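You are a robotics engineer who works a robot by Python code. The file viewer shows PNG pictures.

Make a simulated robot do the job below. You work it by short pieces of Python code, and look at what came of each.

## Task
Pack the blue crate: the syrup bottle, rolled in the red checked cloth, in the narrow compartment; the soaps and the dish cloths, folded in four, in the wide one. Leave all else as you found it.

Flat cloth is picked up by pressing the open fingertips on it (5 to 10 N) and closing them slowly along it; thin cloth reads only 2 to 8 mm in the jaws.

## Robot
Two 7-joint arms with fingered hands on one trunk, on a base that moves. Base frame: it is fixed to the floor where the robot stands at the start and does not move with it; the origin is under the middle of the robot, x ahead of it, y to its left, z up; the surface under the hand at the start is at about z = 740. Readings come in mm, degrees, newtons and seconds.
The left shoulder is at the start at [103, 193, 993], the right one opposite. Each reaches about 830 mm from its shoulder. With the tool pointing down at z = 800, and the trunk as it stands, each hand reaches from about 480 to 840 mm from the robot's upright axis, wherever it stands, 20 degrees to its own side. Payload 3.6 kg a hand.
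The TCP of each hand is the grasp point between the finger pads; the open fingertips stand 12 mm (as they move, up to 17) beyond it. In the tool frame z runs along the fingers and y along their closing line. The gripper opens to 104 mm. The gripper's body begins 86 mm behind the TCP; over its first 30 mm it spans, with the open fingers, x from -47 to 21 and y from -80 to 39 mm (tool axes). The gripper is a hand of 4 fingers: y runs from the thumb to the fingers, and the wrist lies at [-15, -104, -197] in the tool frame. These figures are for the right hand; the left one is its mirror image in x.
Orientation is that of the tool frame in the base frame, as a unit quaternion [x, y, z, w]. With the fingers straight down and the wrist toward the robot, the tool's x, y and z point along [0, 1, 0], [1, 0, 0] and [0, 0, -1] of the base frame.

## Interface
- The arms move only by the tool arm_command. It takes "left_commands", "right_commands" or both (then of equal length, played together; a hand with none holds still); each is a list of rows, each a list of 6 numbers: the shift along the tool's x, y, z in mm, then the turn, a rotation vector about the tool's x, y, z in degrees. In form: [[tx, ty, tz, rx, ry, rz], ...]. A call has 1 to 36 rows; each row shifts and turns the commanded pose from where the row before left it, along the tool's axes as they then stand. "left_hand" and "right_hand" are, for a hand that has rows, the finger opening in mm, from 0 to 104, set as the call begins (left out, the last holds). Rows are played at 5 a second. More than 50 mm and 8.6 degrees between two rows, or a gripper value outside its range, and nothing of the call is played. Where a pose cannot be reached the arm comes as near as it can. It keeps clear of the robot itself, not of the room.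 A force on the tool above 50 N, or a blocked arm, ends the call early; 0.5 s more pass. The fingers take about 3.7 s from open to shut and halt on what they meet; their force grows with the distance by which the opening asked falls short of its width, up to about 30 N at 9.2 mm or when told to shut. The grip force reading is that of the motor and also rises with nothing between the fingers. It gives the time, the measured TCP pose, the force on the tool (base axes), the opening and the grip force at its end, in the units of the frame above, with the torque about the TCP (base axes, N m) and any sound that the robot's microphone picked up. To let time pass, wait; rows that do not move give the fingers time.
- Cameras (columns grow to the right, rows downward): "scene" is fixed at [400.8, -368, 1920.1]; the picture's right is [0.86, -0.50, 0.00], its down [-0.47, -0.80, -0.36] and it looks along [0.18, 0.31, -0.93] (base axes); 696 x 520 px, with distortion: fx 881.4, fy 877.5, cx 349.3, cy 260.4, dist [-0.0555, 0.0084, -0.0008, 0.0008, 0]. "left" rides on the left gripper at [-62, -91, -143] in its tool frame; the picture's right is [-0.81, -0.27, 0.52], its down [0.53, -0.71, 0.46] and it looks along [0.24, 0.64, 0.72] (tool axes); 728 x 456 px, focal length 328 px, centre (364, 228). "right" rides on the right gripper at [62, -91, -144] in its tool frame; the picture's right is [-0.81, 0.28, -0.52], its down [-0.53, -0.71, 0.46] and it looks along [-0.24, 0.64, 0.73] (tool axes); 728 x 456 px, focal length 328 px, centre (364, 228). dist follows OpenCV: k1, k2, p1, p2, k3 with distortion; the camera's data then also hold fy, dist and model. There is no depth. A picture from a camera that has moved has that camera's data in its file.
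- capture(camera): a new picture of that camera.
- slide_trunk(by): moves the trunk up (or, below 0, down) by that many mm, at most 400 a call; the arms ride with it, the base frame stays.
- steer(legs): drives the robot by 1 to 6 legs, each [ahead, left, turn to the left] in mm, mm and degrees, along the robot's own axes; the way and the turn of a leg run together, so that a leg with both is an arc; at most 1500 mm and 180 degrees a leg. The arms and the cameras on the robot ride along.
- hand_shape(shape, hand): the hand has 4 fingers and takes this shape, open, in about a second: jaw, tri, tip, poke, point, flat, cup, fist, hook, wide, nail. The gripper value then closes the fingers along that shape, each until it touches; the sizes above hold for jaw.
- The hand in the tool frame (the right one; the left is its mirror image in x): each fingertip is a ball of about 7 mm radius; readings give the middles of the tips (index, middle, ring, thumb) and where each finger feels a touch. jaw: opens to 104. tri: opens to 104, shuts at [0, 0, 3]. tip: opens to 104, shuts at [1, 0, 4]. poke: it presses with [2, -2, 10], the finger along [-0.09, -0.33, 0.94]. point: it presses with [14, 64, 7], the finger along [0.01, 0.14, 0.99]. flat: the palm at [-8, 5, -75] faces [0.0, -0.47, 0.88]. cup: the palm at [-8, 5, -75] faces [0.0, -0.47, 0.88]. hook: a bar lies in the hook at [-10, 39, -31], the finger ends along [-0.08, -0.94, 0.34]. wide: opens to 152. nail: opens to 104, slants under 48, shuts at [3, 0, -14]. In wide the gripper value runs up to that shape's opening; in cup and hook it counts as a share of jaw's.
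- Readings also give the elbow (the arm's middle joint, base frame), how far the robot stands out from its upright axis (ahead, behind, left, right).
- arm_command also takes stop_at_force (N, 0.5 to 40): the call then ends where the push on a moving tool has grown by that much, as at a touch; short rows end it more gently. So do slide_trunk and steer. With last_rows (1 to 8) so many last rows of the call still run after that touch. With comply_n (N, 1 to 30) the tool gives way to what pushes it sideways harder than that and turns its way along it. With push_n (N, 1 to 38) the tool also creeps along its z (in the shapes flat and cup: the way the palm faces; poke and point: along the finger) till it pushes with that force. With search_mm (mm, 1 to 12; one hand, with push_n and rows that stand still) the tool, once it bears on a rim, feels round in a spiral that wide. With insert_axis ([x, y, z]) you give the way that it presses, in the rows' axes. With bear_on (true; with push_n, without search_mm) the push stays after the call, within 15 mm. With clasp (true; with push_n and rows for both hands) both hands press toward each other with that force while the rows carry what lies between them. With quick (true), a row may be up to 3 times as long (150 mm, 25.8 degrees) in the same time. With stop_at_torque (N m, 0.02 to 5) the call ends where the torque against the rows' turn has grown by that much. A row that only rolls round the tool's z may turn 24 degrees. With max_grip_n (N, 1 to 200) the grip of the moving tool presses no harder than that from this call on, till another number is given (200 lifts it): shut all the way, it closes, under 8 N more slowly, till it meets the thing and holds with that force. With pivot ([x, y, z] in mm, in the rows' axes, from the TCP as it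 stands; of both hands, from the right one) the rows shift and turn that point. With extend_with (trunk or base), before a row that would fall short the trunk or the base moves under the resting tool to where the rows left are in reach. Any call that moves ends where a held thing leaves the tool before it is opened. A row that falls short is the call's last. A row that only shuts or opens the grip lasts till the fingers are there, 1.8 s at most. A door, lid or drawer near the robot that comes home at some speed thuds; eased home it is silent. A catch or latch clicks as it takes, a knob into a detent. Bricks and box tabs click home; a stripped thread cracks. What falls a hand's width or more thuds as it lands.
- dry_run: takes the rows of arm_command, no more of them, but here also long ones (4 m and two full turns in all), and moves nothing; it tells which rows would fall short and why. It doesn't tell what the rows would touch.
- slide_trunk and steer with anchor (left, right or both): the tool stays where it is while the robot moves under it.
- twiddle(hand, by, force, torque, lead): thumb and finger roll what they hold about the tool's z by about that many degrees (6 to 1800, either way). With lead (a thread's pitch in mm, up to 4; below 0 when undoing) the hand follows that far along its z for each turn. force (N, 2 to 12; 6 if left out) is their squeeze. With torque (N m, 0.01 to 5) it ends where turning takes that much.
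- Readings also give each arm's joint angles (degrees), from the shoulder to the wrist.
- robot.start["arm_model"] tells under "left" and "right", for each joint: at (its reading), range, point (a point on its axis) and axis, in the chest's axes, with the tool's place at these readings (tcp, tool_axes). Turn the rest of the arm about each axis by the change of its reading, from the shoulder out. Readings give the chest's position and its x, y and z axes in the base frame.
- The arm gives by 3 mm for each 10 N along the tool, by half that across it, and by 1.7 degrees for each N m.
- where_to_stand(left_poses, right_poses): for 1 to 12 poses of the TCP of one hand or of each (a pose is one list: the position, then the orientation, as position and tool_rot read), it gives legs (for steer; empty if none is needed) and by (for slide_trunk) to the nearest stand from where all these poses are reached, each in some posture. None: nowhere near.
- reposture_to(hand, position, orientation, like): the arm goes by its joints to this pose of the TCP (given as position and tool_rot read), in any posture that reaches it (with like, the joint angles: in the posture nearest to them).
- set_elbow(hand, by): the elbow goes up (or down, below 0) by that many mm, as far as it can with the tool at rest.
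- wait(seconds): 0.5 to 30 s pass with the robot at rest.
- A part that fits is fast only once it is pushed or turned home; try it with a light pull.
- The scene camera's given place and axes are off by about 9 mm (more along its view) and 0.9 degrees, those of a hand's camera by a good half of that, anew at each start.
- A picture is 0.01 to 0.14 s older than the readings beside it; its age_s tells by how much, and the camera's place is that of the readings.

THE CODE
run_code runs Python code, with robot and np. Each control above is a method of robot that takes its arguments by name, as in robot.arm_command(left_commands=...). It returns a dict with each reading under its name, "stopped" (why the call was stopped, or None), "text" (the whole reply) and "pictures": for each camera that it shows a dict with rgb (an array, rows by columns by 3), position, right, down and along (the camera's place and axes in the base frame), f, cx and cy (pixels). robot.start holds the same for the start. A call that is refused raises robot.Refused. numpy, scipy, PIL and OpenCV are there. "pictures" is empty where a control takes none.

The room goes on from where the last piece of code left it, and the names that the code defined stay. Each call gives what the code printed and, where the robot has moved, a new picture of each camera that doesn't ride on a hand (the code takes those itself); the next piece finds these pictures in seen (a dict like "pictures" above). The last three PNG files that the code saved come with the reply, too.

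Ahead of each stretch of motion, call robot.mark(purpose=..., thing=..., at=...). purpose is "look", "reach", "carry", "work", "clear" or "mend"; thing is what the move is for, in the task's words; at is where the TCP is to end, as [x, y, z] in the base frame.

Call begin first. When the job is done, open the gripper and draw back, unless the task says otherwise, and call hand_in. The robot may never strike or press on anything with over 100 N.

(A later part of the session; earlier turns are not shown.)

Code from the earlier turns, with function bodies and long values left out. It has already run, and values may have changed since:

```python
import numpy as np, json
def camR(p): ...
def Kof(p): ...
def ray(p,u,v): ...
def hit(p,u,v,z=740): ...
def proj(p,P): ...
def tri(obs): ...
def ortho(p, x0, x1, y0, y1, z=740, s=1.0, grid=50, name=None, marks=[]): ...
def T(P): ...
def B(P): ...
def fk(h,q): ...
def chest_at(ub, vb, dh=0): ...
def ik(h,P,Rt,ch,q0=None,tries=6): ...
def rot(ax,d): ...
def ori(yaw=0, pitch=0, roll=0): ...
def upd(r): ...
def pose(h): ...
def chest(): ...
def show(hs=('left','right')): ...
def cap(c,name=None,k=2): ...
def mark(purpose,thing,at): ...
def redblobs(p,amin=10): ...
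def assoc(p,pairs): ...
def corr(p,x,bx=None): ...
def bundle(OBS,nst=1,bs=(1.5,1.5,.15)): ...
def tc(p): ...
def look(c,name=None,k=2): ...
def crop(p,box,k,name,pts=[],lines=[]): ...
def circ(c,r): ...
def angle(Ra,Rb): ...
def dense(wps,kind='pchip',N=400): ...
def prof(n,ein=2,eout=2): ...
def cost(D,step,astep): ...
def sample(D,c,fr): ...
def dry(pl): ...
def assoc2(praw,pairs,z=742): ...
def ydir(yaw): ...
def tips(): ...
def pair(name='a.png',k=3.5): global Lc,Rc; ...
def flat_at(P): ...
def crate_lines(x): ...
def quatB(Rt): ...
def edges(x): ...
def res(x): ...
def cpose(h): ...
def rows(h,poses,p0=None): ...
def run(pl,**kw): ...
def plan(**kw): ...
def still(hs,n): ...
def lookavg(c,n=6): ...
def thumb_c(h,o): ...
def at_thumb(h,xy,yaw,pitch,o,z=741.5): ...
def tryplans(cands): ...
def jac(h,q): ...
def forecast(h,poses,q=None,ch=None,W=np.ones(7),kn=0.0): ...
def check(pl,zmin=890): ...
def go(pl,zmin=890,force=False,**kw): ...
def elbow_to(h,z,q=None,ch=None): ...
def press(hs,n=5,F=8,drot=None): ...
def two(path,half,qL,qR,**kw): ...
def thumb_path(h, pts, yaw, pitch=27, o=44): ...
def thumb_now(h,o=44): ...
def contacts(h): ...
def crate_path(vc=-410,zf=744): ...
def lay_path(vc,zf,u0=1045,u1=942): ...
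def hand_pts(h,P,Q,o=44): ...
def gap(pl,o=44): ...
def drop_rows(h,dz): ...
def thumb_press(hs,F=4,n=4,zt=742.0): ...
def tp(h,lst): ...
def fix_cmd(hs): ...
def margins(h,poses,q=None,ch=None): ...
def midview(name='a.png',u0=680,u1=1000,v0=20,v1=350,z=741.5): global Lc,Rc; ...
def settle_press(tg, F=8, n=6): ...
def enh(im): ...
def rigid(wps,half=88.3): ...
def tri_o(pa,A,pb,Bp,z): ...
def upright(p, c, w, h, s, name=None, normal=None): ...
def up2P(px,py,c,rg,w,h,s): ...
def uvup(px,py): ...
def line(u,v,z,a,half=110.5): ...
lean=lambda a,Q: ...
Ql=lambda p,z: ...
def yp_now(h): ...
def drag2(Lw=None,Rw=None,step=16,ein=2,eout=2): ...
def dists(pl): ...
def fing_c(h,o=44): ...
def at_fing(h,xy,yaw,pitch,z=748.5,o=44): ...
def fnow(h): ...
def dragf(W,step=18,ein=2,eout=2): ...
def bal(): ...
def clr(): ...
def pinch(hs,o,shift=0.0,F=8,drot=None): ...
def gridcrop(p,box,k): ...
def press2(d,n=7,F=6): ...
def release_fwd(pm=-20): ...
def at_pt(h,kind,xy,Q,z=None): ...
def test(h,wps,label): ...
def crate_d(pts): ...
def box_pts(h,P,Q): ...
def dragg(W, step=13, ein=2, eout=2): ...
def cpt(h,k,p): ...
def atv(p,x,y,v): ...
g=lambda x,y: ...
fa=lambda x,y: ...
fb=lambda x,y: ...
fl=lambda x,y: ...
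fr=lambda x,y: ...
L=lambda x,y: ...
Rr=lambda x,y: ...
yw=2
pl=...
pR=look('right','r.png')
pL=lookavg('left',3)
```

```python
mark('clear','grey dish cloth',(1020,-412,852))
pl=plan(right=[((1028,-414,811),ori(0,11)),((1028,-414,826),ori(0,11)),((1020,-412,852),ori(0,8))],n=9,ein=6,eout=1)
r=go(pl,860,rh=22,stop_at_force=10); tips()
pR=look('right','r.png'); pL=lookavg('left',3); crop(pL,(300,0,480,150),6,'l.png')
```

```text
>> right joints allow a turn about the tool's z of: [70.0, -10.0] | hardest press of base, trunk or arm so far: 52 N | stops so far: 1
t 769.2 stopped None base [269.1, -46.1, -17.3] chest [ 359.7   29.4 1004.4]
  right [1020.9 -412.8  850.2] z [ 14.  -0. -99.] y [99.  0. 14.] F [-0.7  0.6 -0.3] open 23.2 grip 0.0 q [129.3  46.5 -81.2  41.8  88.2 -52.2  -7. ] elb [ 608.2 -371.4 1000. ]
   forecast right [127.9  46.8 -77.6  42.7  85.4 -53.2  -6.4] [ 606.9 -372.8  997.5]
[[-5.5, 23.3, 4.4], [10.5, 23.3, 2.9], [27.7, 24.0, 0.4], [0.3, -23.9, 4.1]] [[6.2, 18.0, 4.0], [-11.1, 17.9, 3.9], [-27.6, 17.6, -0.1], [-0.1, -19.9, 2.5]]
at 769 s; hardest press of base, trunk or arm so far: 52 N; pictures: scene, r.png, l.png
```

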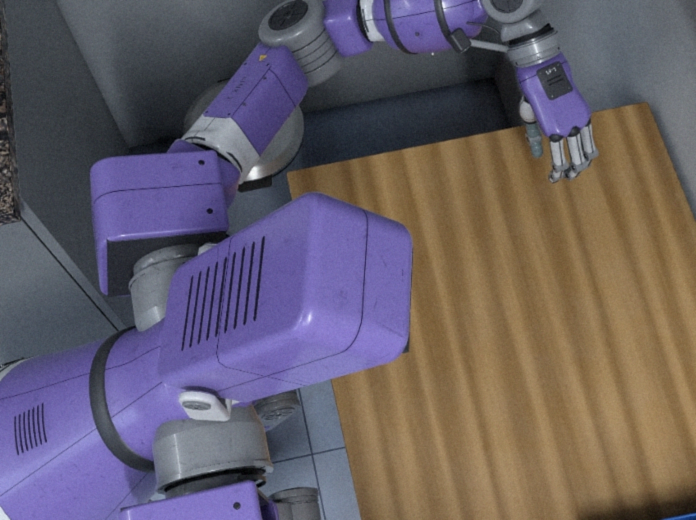

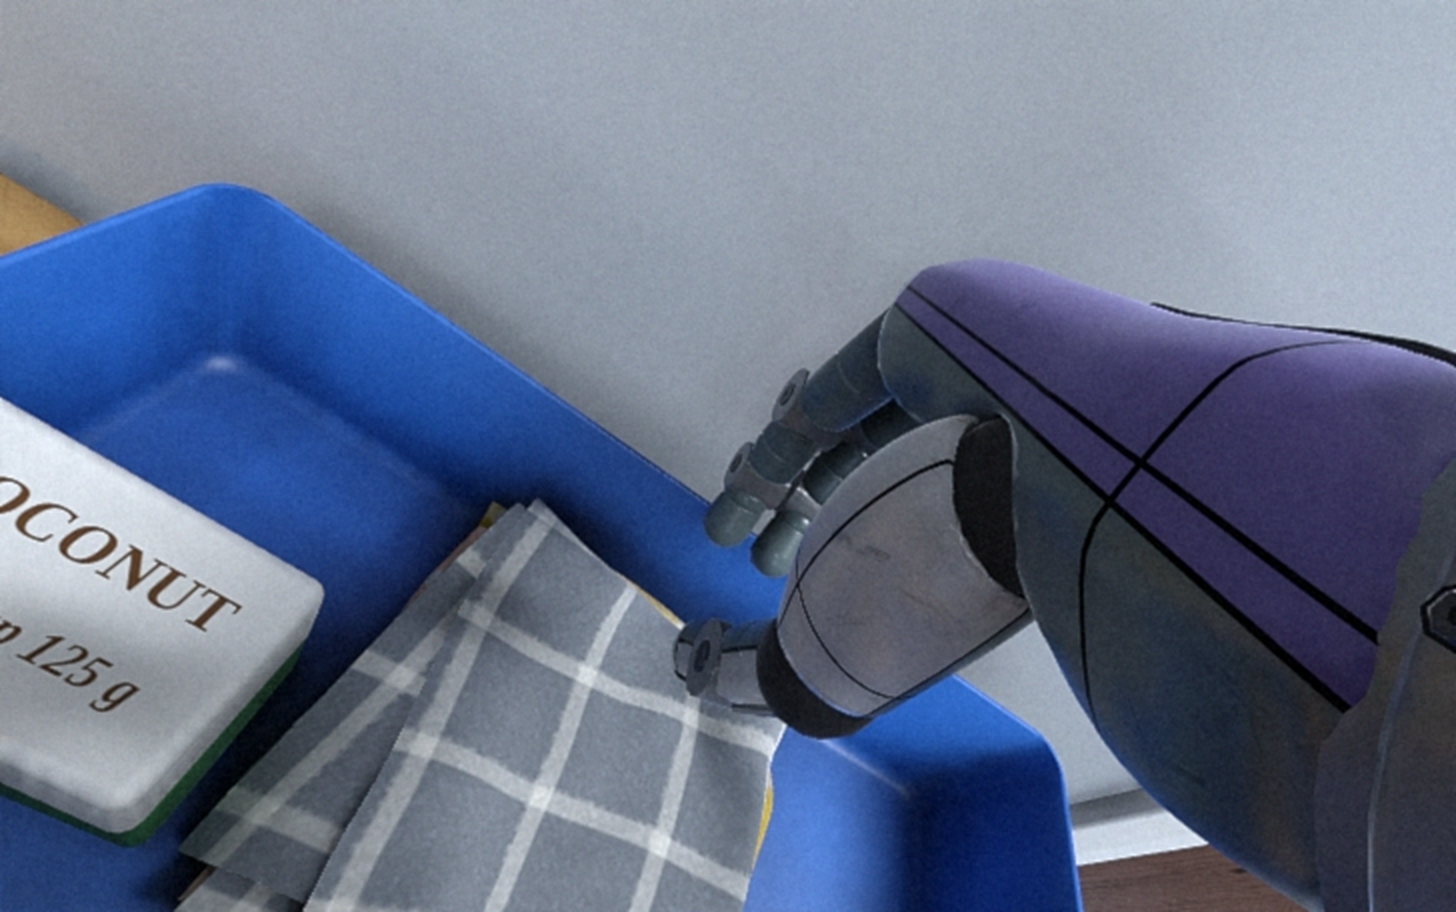

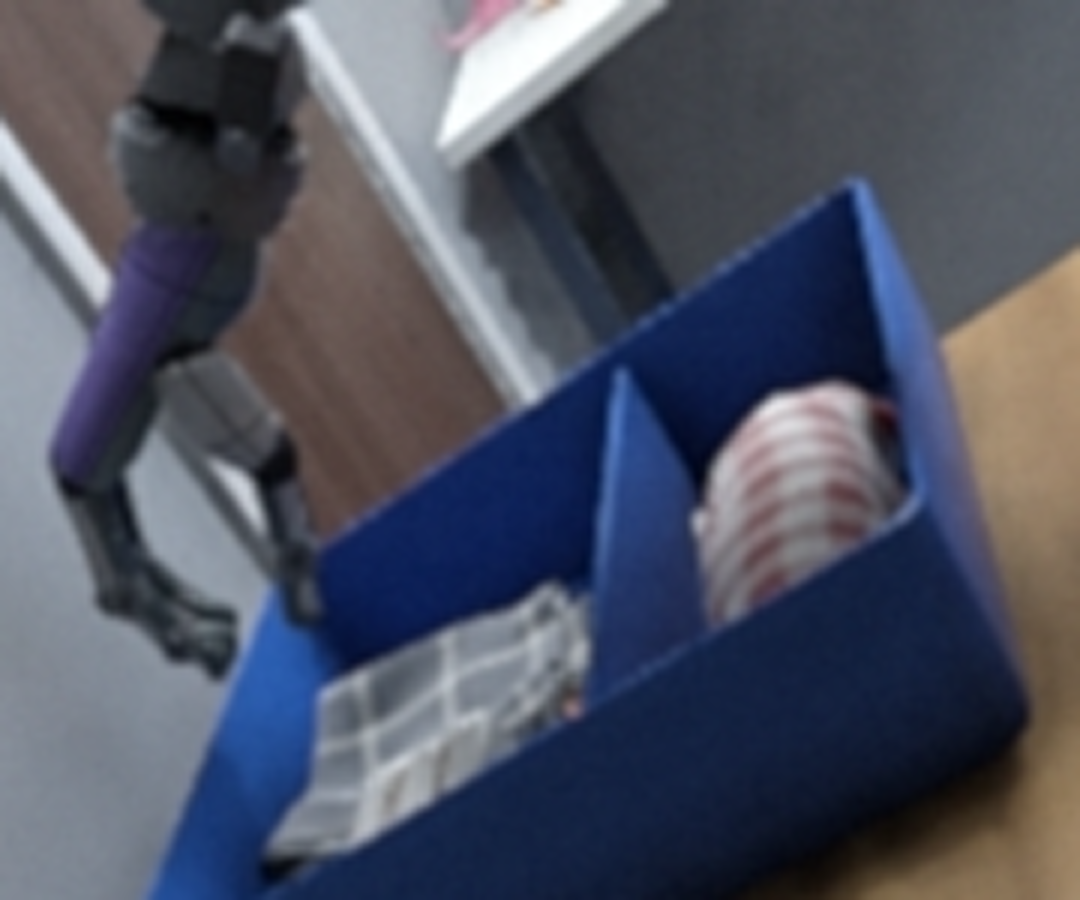

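```python
mark('clear','grey dish cloth',(850,-420,905))
pl=plan(right=[((950,-412,884),ori(-5,0)),((850,-420,905),ori(-12,-10))],step=24,ein=2,eout=3)
r=go(pl,860,rh=40); tips()
pR=lookavg('right',4); crop(pR,(0,0,728,456),2,'r.png'); pL=lookavg('left',3); crop(pL,(300,0,480,150),6,'l.png'); ortho(pR,870,1090,-520,-280,780,4,name='o.png')
```

```text
>> right joints allow a turn about the tool's z of: [110.0, -70.0] | hardest press of base, trunk or arm so far: 52 N | stops so far: 1
t 771.6 stopped None base [269.1, -46.2, -17.3] chest [ 359.3   29.2 1006.2]
  right [ 851.2 -420.4  903.9] z [-17.   3. -98.] y [ 96. -20. -18.] F [-1.2  0.5  0. ] open 40.1 grip 0.1 q [140.1  68.8 -83.3  79.9  80.9 -83.4  21.9] elb [ 508.3 -444.8 1026. ]
   forecast right [142.5  69.1 -85.9  80.3  81.7 -82.9  22.3] [ 505.6 -445.5 1027.9]
[[-5.5, 23.3, 4.4], [10.5, 23.3, 2.9], [27.7, 24.0, 0.4], [0.3, -23.9, 4.1]] [[5.5, 27.1, 4.0], [-10.7, 27.4, 3.6], [-28.8, 26.8, 1.2], [0.2, -28.2, 3.9]]
at 772 s; hardest press of base, trunk or arm so far: 52 N; pictures: scene, r.png, l.png, o.png
```

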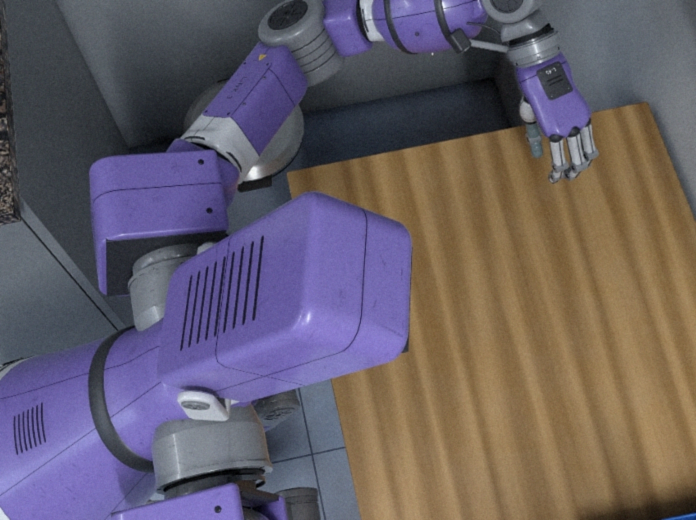

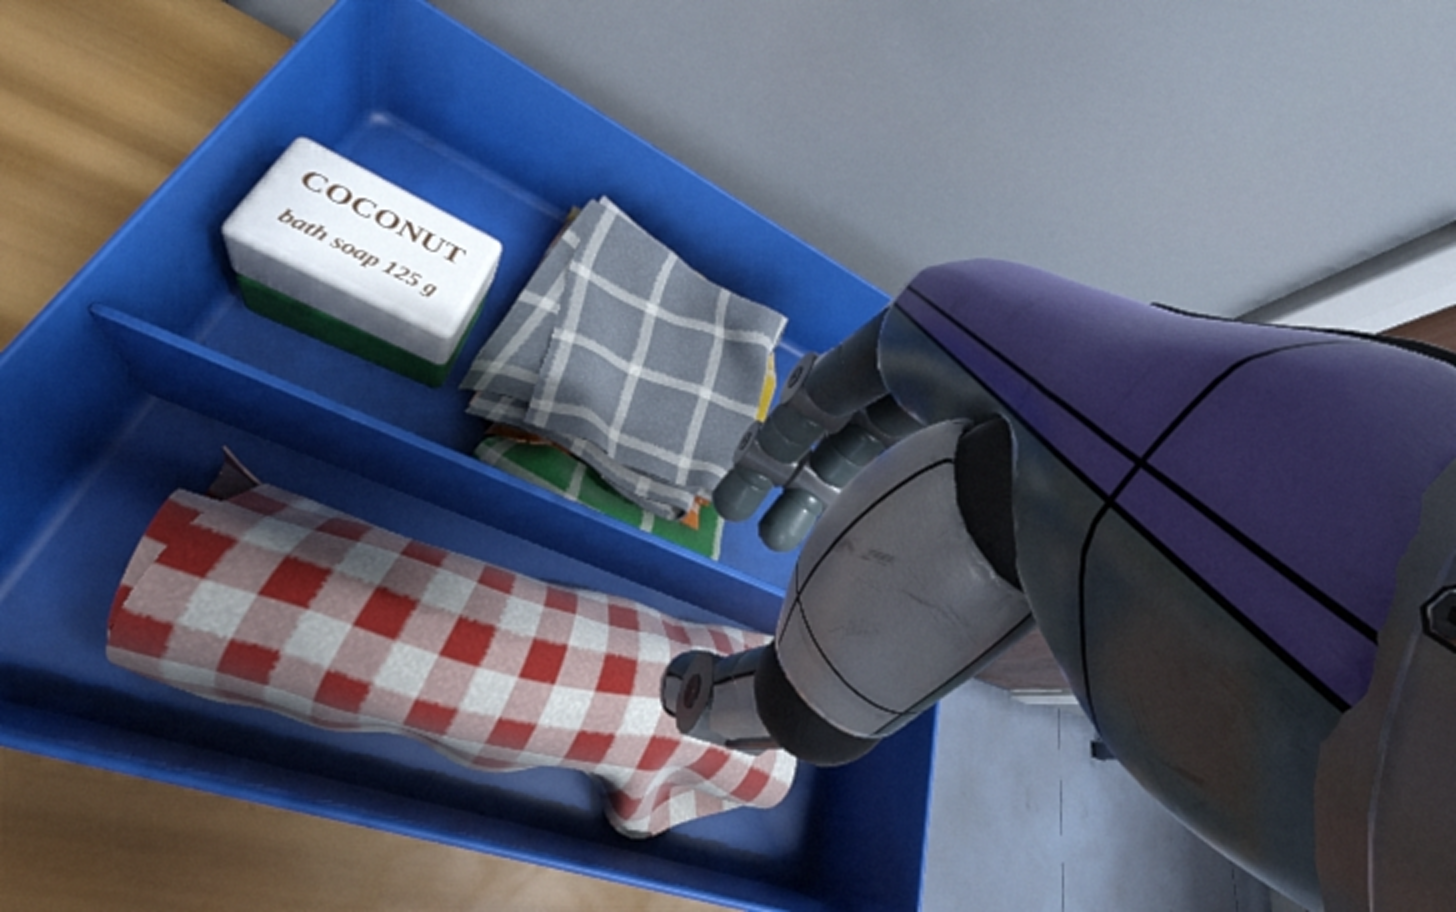

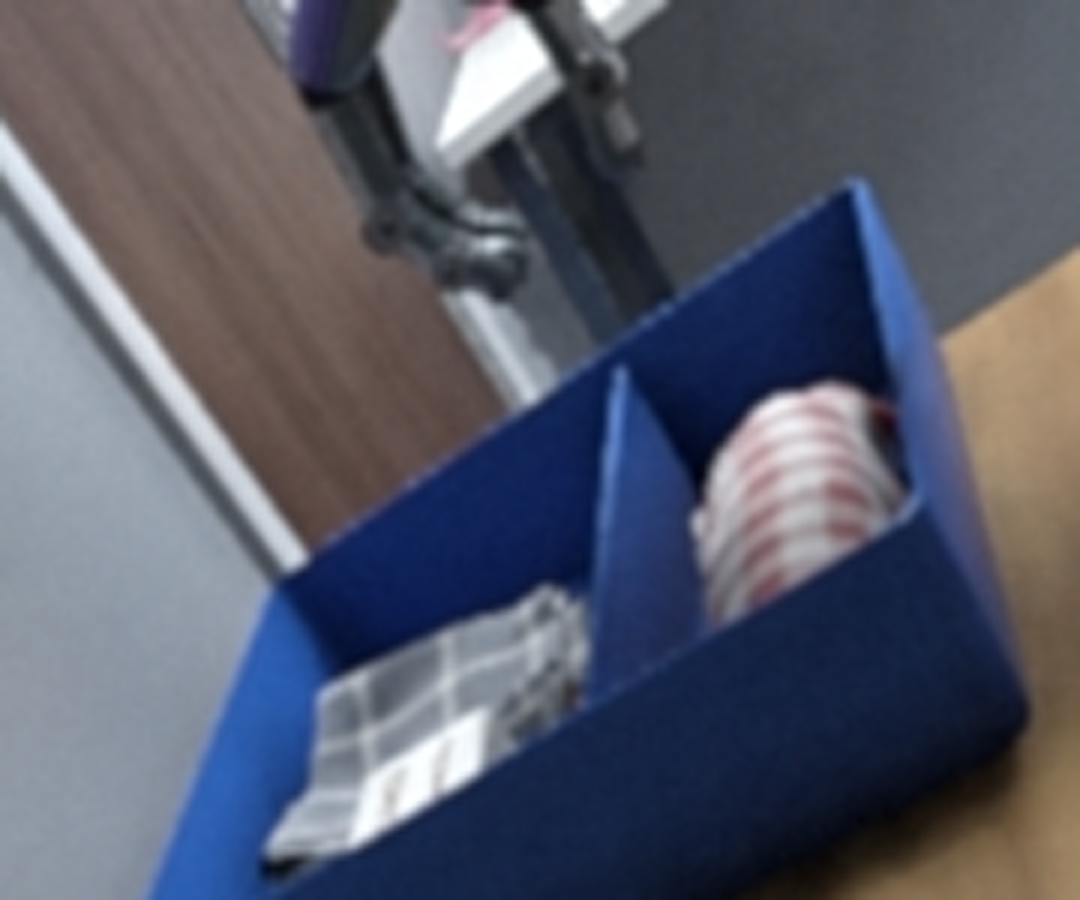

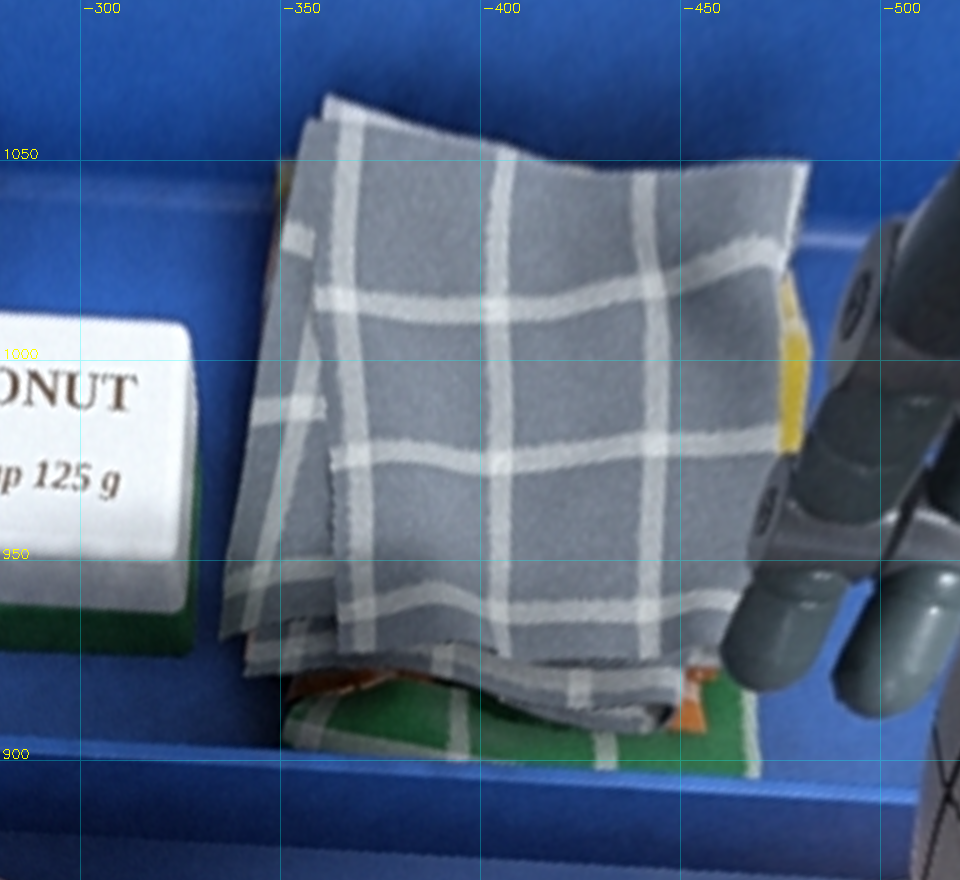

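```python
Lc=lambda x,y:(pL,300+x/6,y/6); Rc=lambda x,y:(pR,x/2,y/2)
print('far right corner',tri([Lc(322,686),Rc(786,318)]))
print('far left corner',tri([Lc(268,848),Rc(604,197)]))
print('soap corner',tri([Lc(484,712),Rc(449,336)]))
pL=lookavg('left',4); crop(pL,(0,0,728,456),2,'l.png'); crop(pL,(350,0,450,50),10,'l2.png')
crop(pR,(30,180,420,440),3,'r.png')
```

```text
far right corner (array([1034.5, -474.4,  794.9]), [array([-0.3, -0. ]), array([-0.3,  0.7])])
far left corner (array([1054.5, -362.2,  787.8]), [array([-0.9, -0.1]), array([-0.8,  2.1])])
soap corner (array([ 941.7, -324.9,  798.6]), [array([ 0.2, -0. ]), array([ 0.1, -0.3])])
at 772 s; hardest press of base, trunk or arm so far: 52 N; pictures: l.png, l2.png, r.png
```

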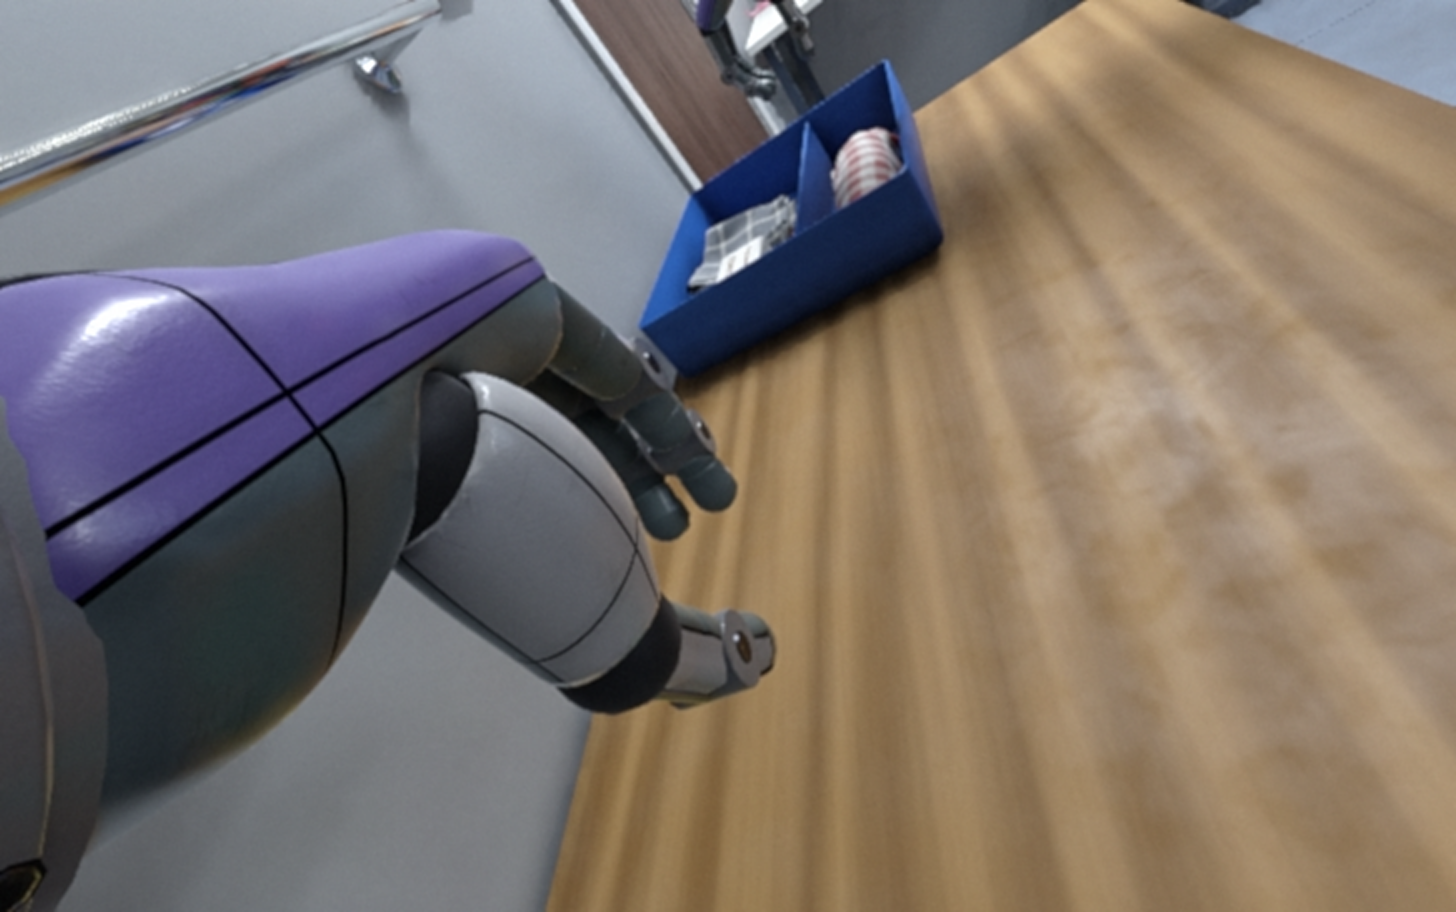

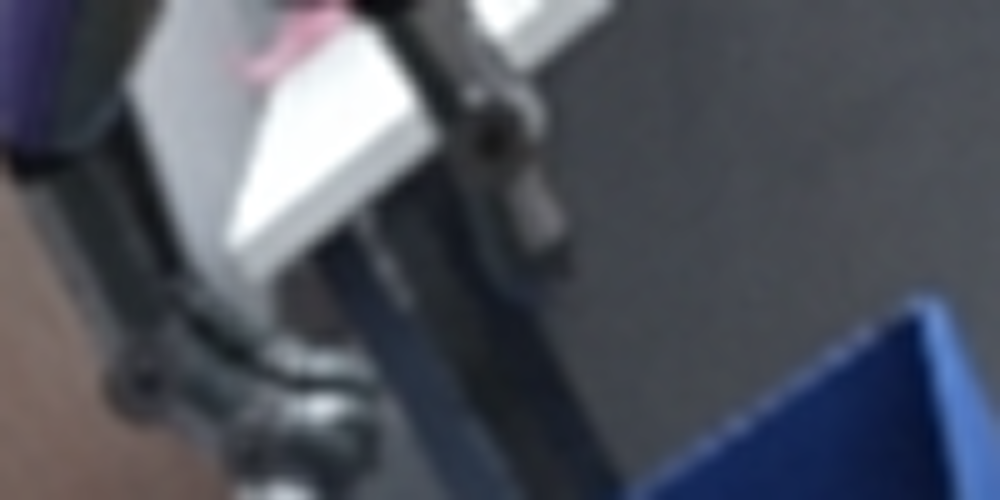

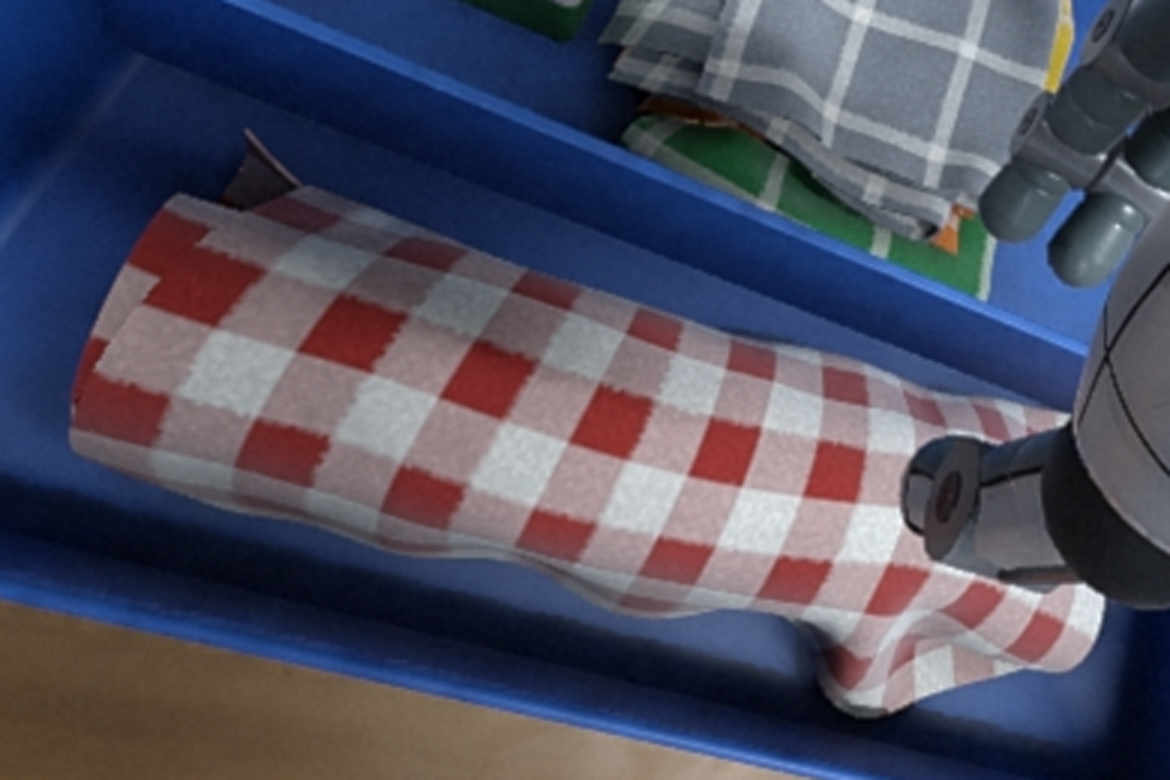

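```python
mark('clear','blue crate',(735,-330,965))
pl=plan(right=[((790,-385,940),ori(-12,-6)),((735,-330,965),ori(-12,-3))],step=24,ein=2,eout=3)
print(check(pl,860))
r=go(pl,860,rh=80); tips()
pR=lookavg('right',4); crop(pR,(0,0,728,456),2,'r.png'); pL=lookavg('left',3); crop(pL,(300,0,480,200),5,'l.png')
```

```text
{'right': (array([149. ,  82.5, -76.8, 118.7,  83.6, -95.1,  45.4]), array([ 433.7, -469.5, 1024.6]), array([ 639.9, -325.1, 1167.5]))}
>> right joints allow a turn about the tool's z of: [40.0, -120.0] | hardest press of base, trunk or arm so far: 52 N | stops so far: 1
t 774.0 stopped None base [269.1, -46.2, -17.3] chest [ 359.4   29.2 1006.2]
  right [ 736.2 -330.7  964.4] z [  -5.    1. -100.] y [ 98. -21.  -6.] F [-0.8  0.4  0.3] open 78.8 grip 0.0 q [146.   82.2 -73.7 118.3  83.3 -95.6  45.2] elb [ 436.2 -469.  1023. ]
   forecast right [149.   82.5 -76.8 118.7  83.6 -95.1  45.4] [ 433.7 -469.5 1024.6]
[[-5.5, 23.3, 4.4], [10.5, 23.3, 2.9], [27.7, 24.0, 0.4], [0.3, -23.9, 4.1]] [[6.1, 46.7, 3.6], [-10.1, 47.2, 4.4], [-27.7, 47.8, 0.7], [0.0, -48.0, 2.5]]
at 774 s; hardest press of base, trunk or arm so far: 52 N; pictures: scene, r.png, l.png
```

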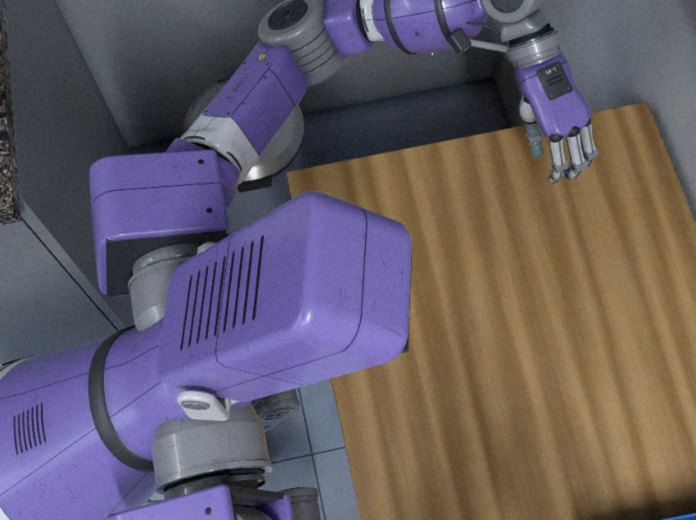

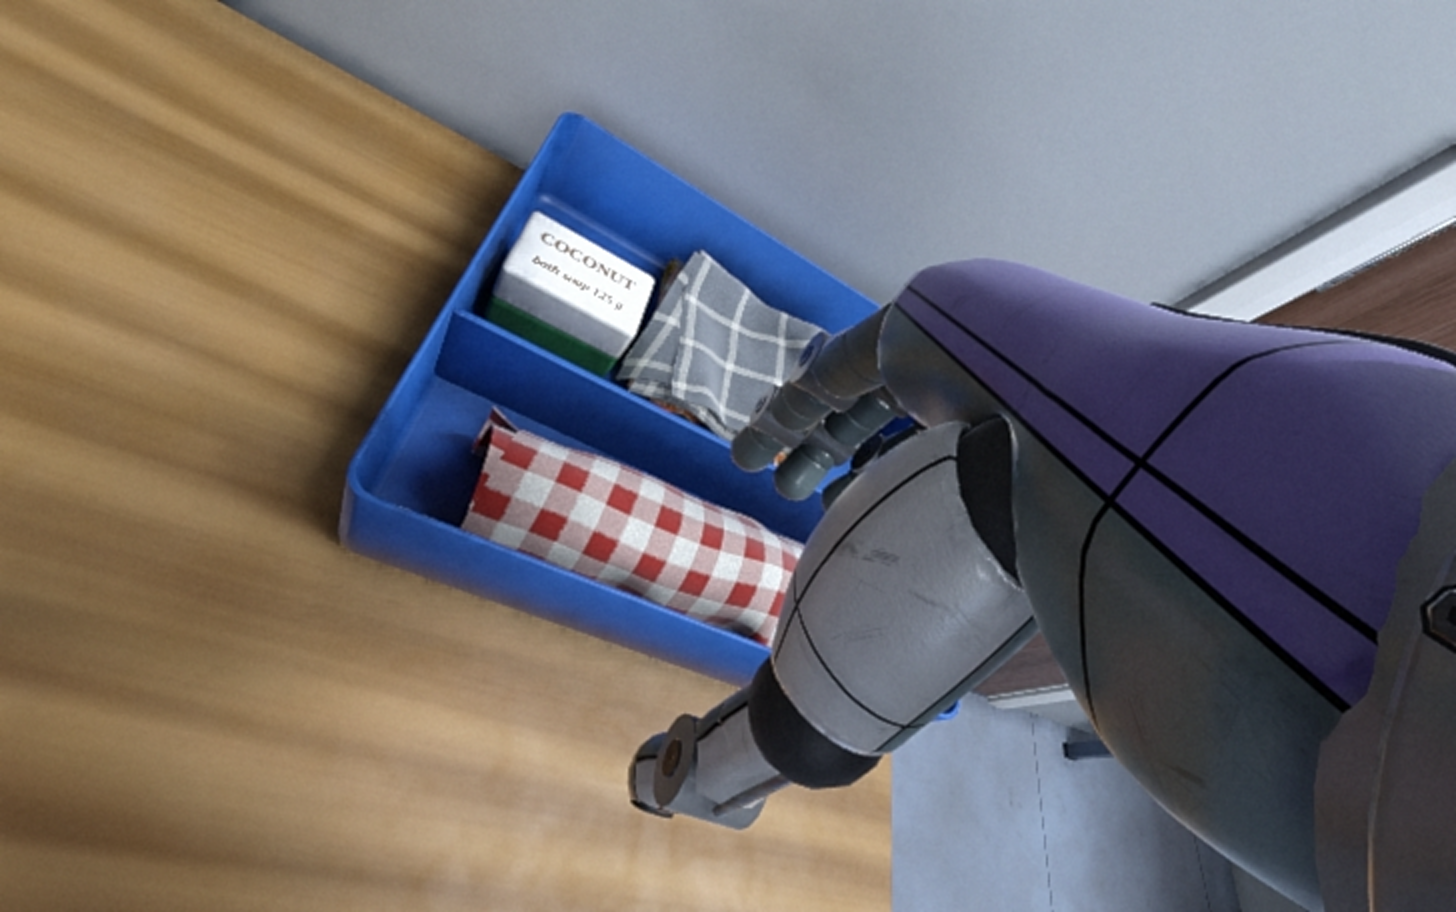

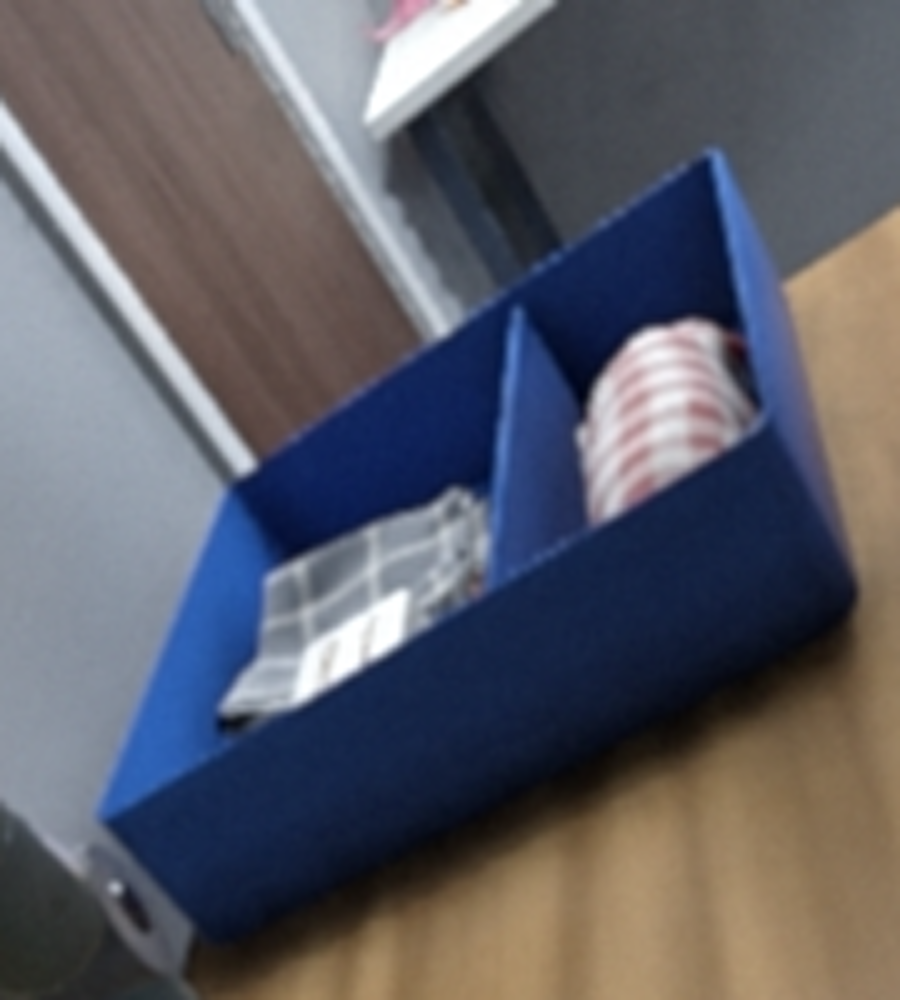

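Request:
hand_in()

```text
Handed in.
```

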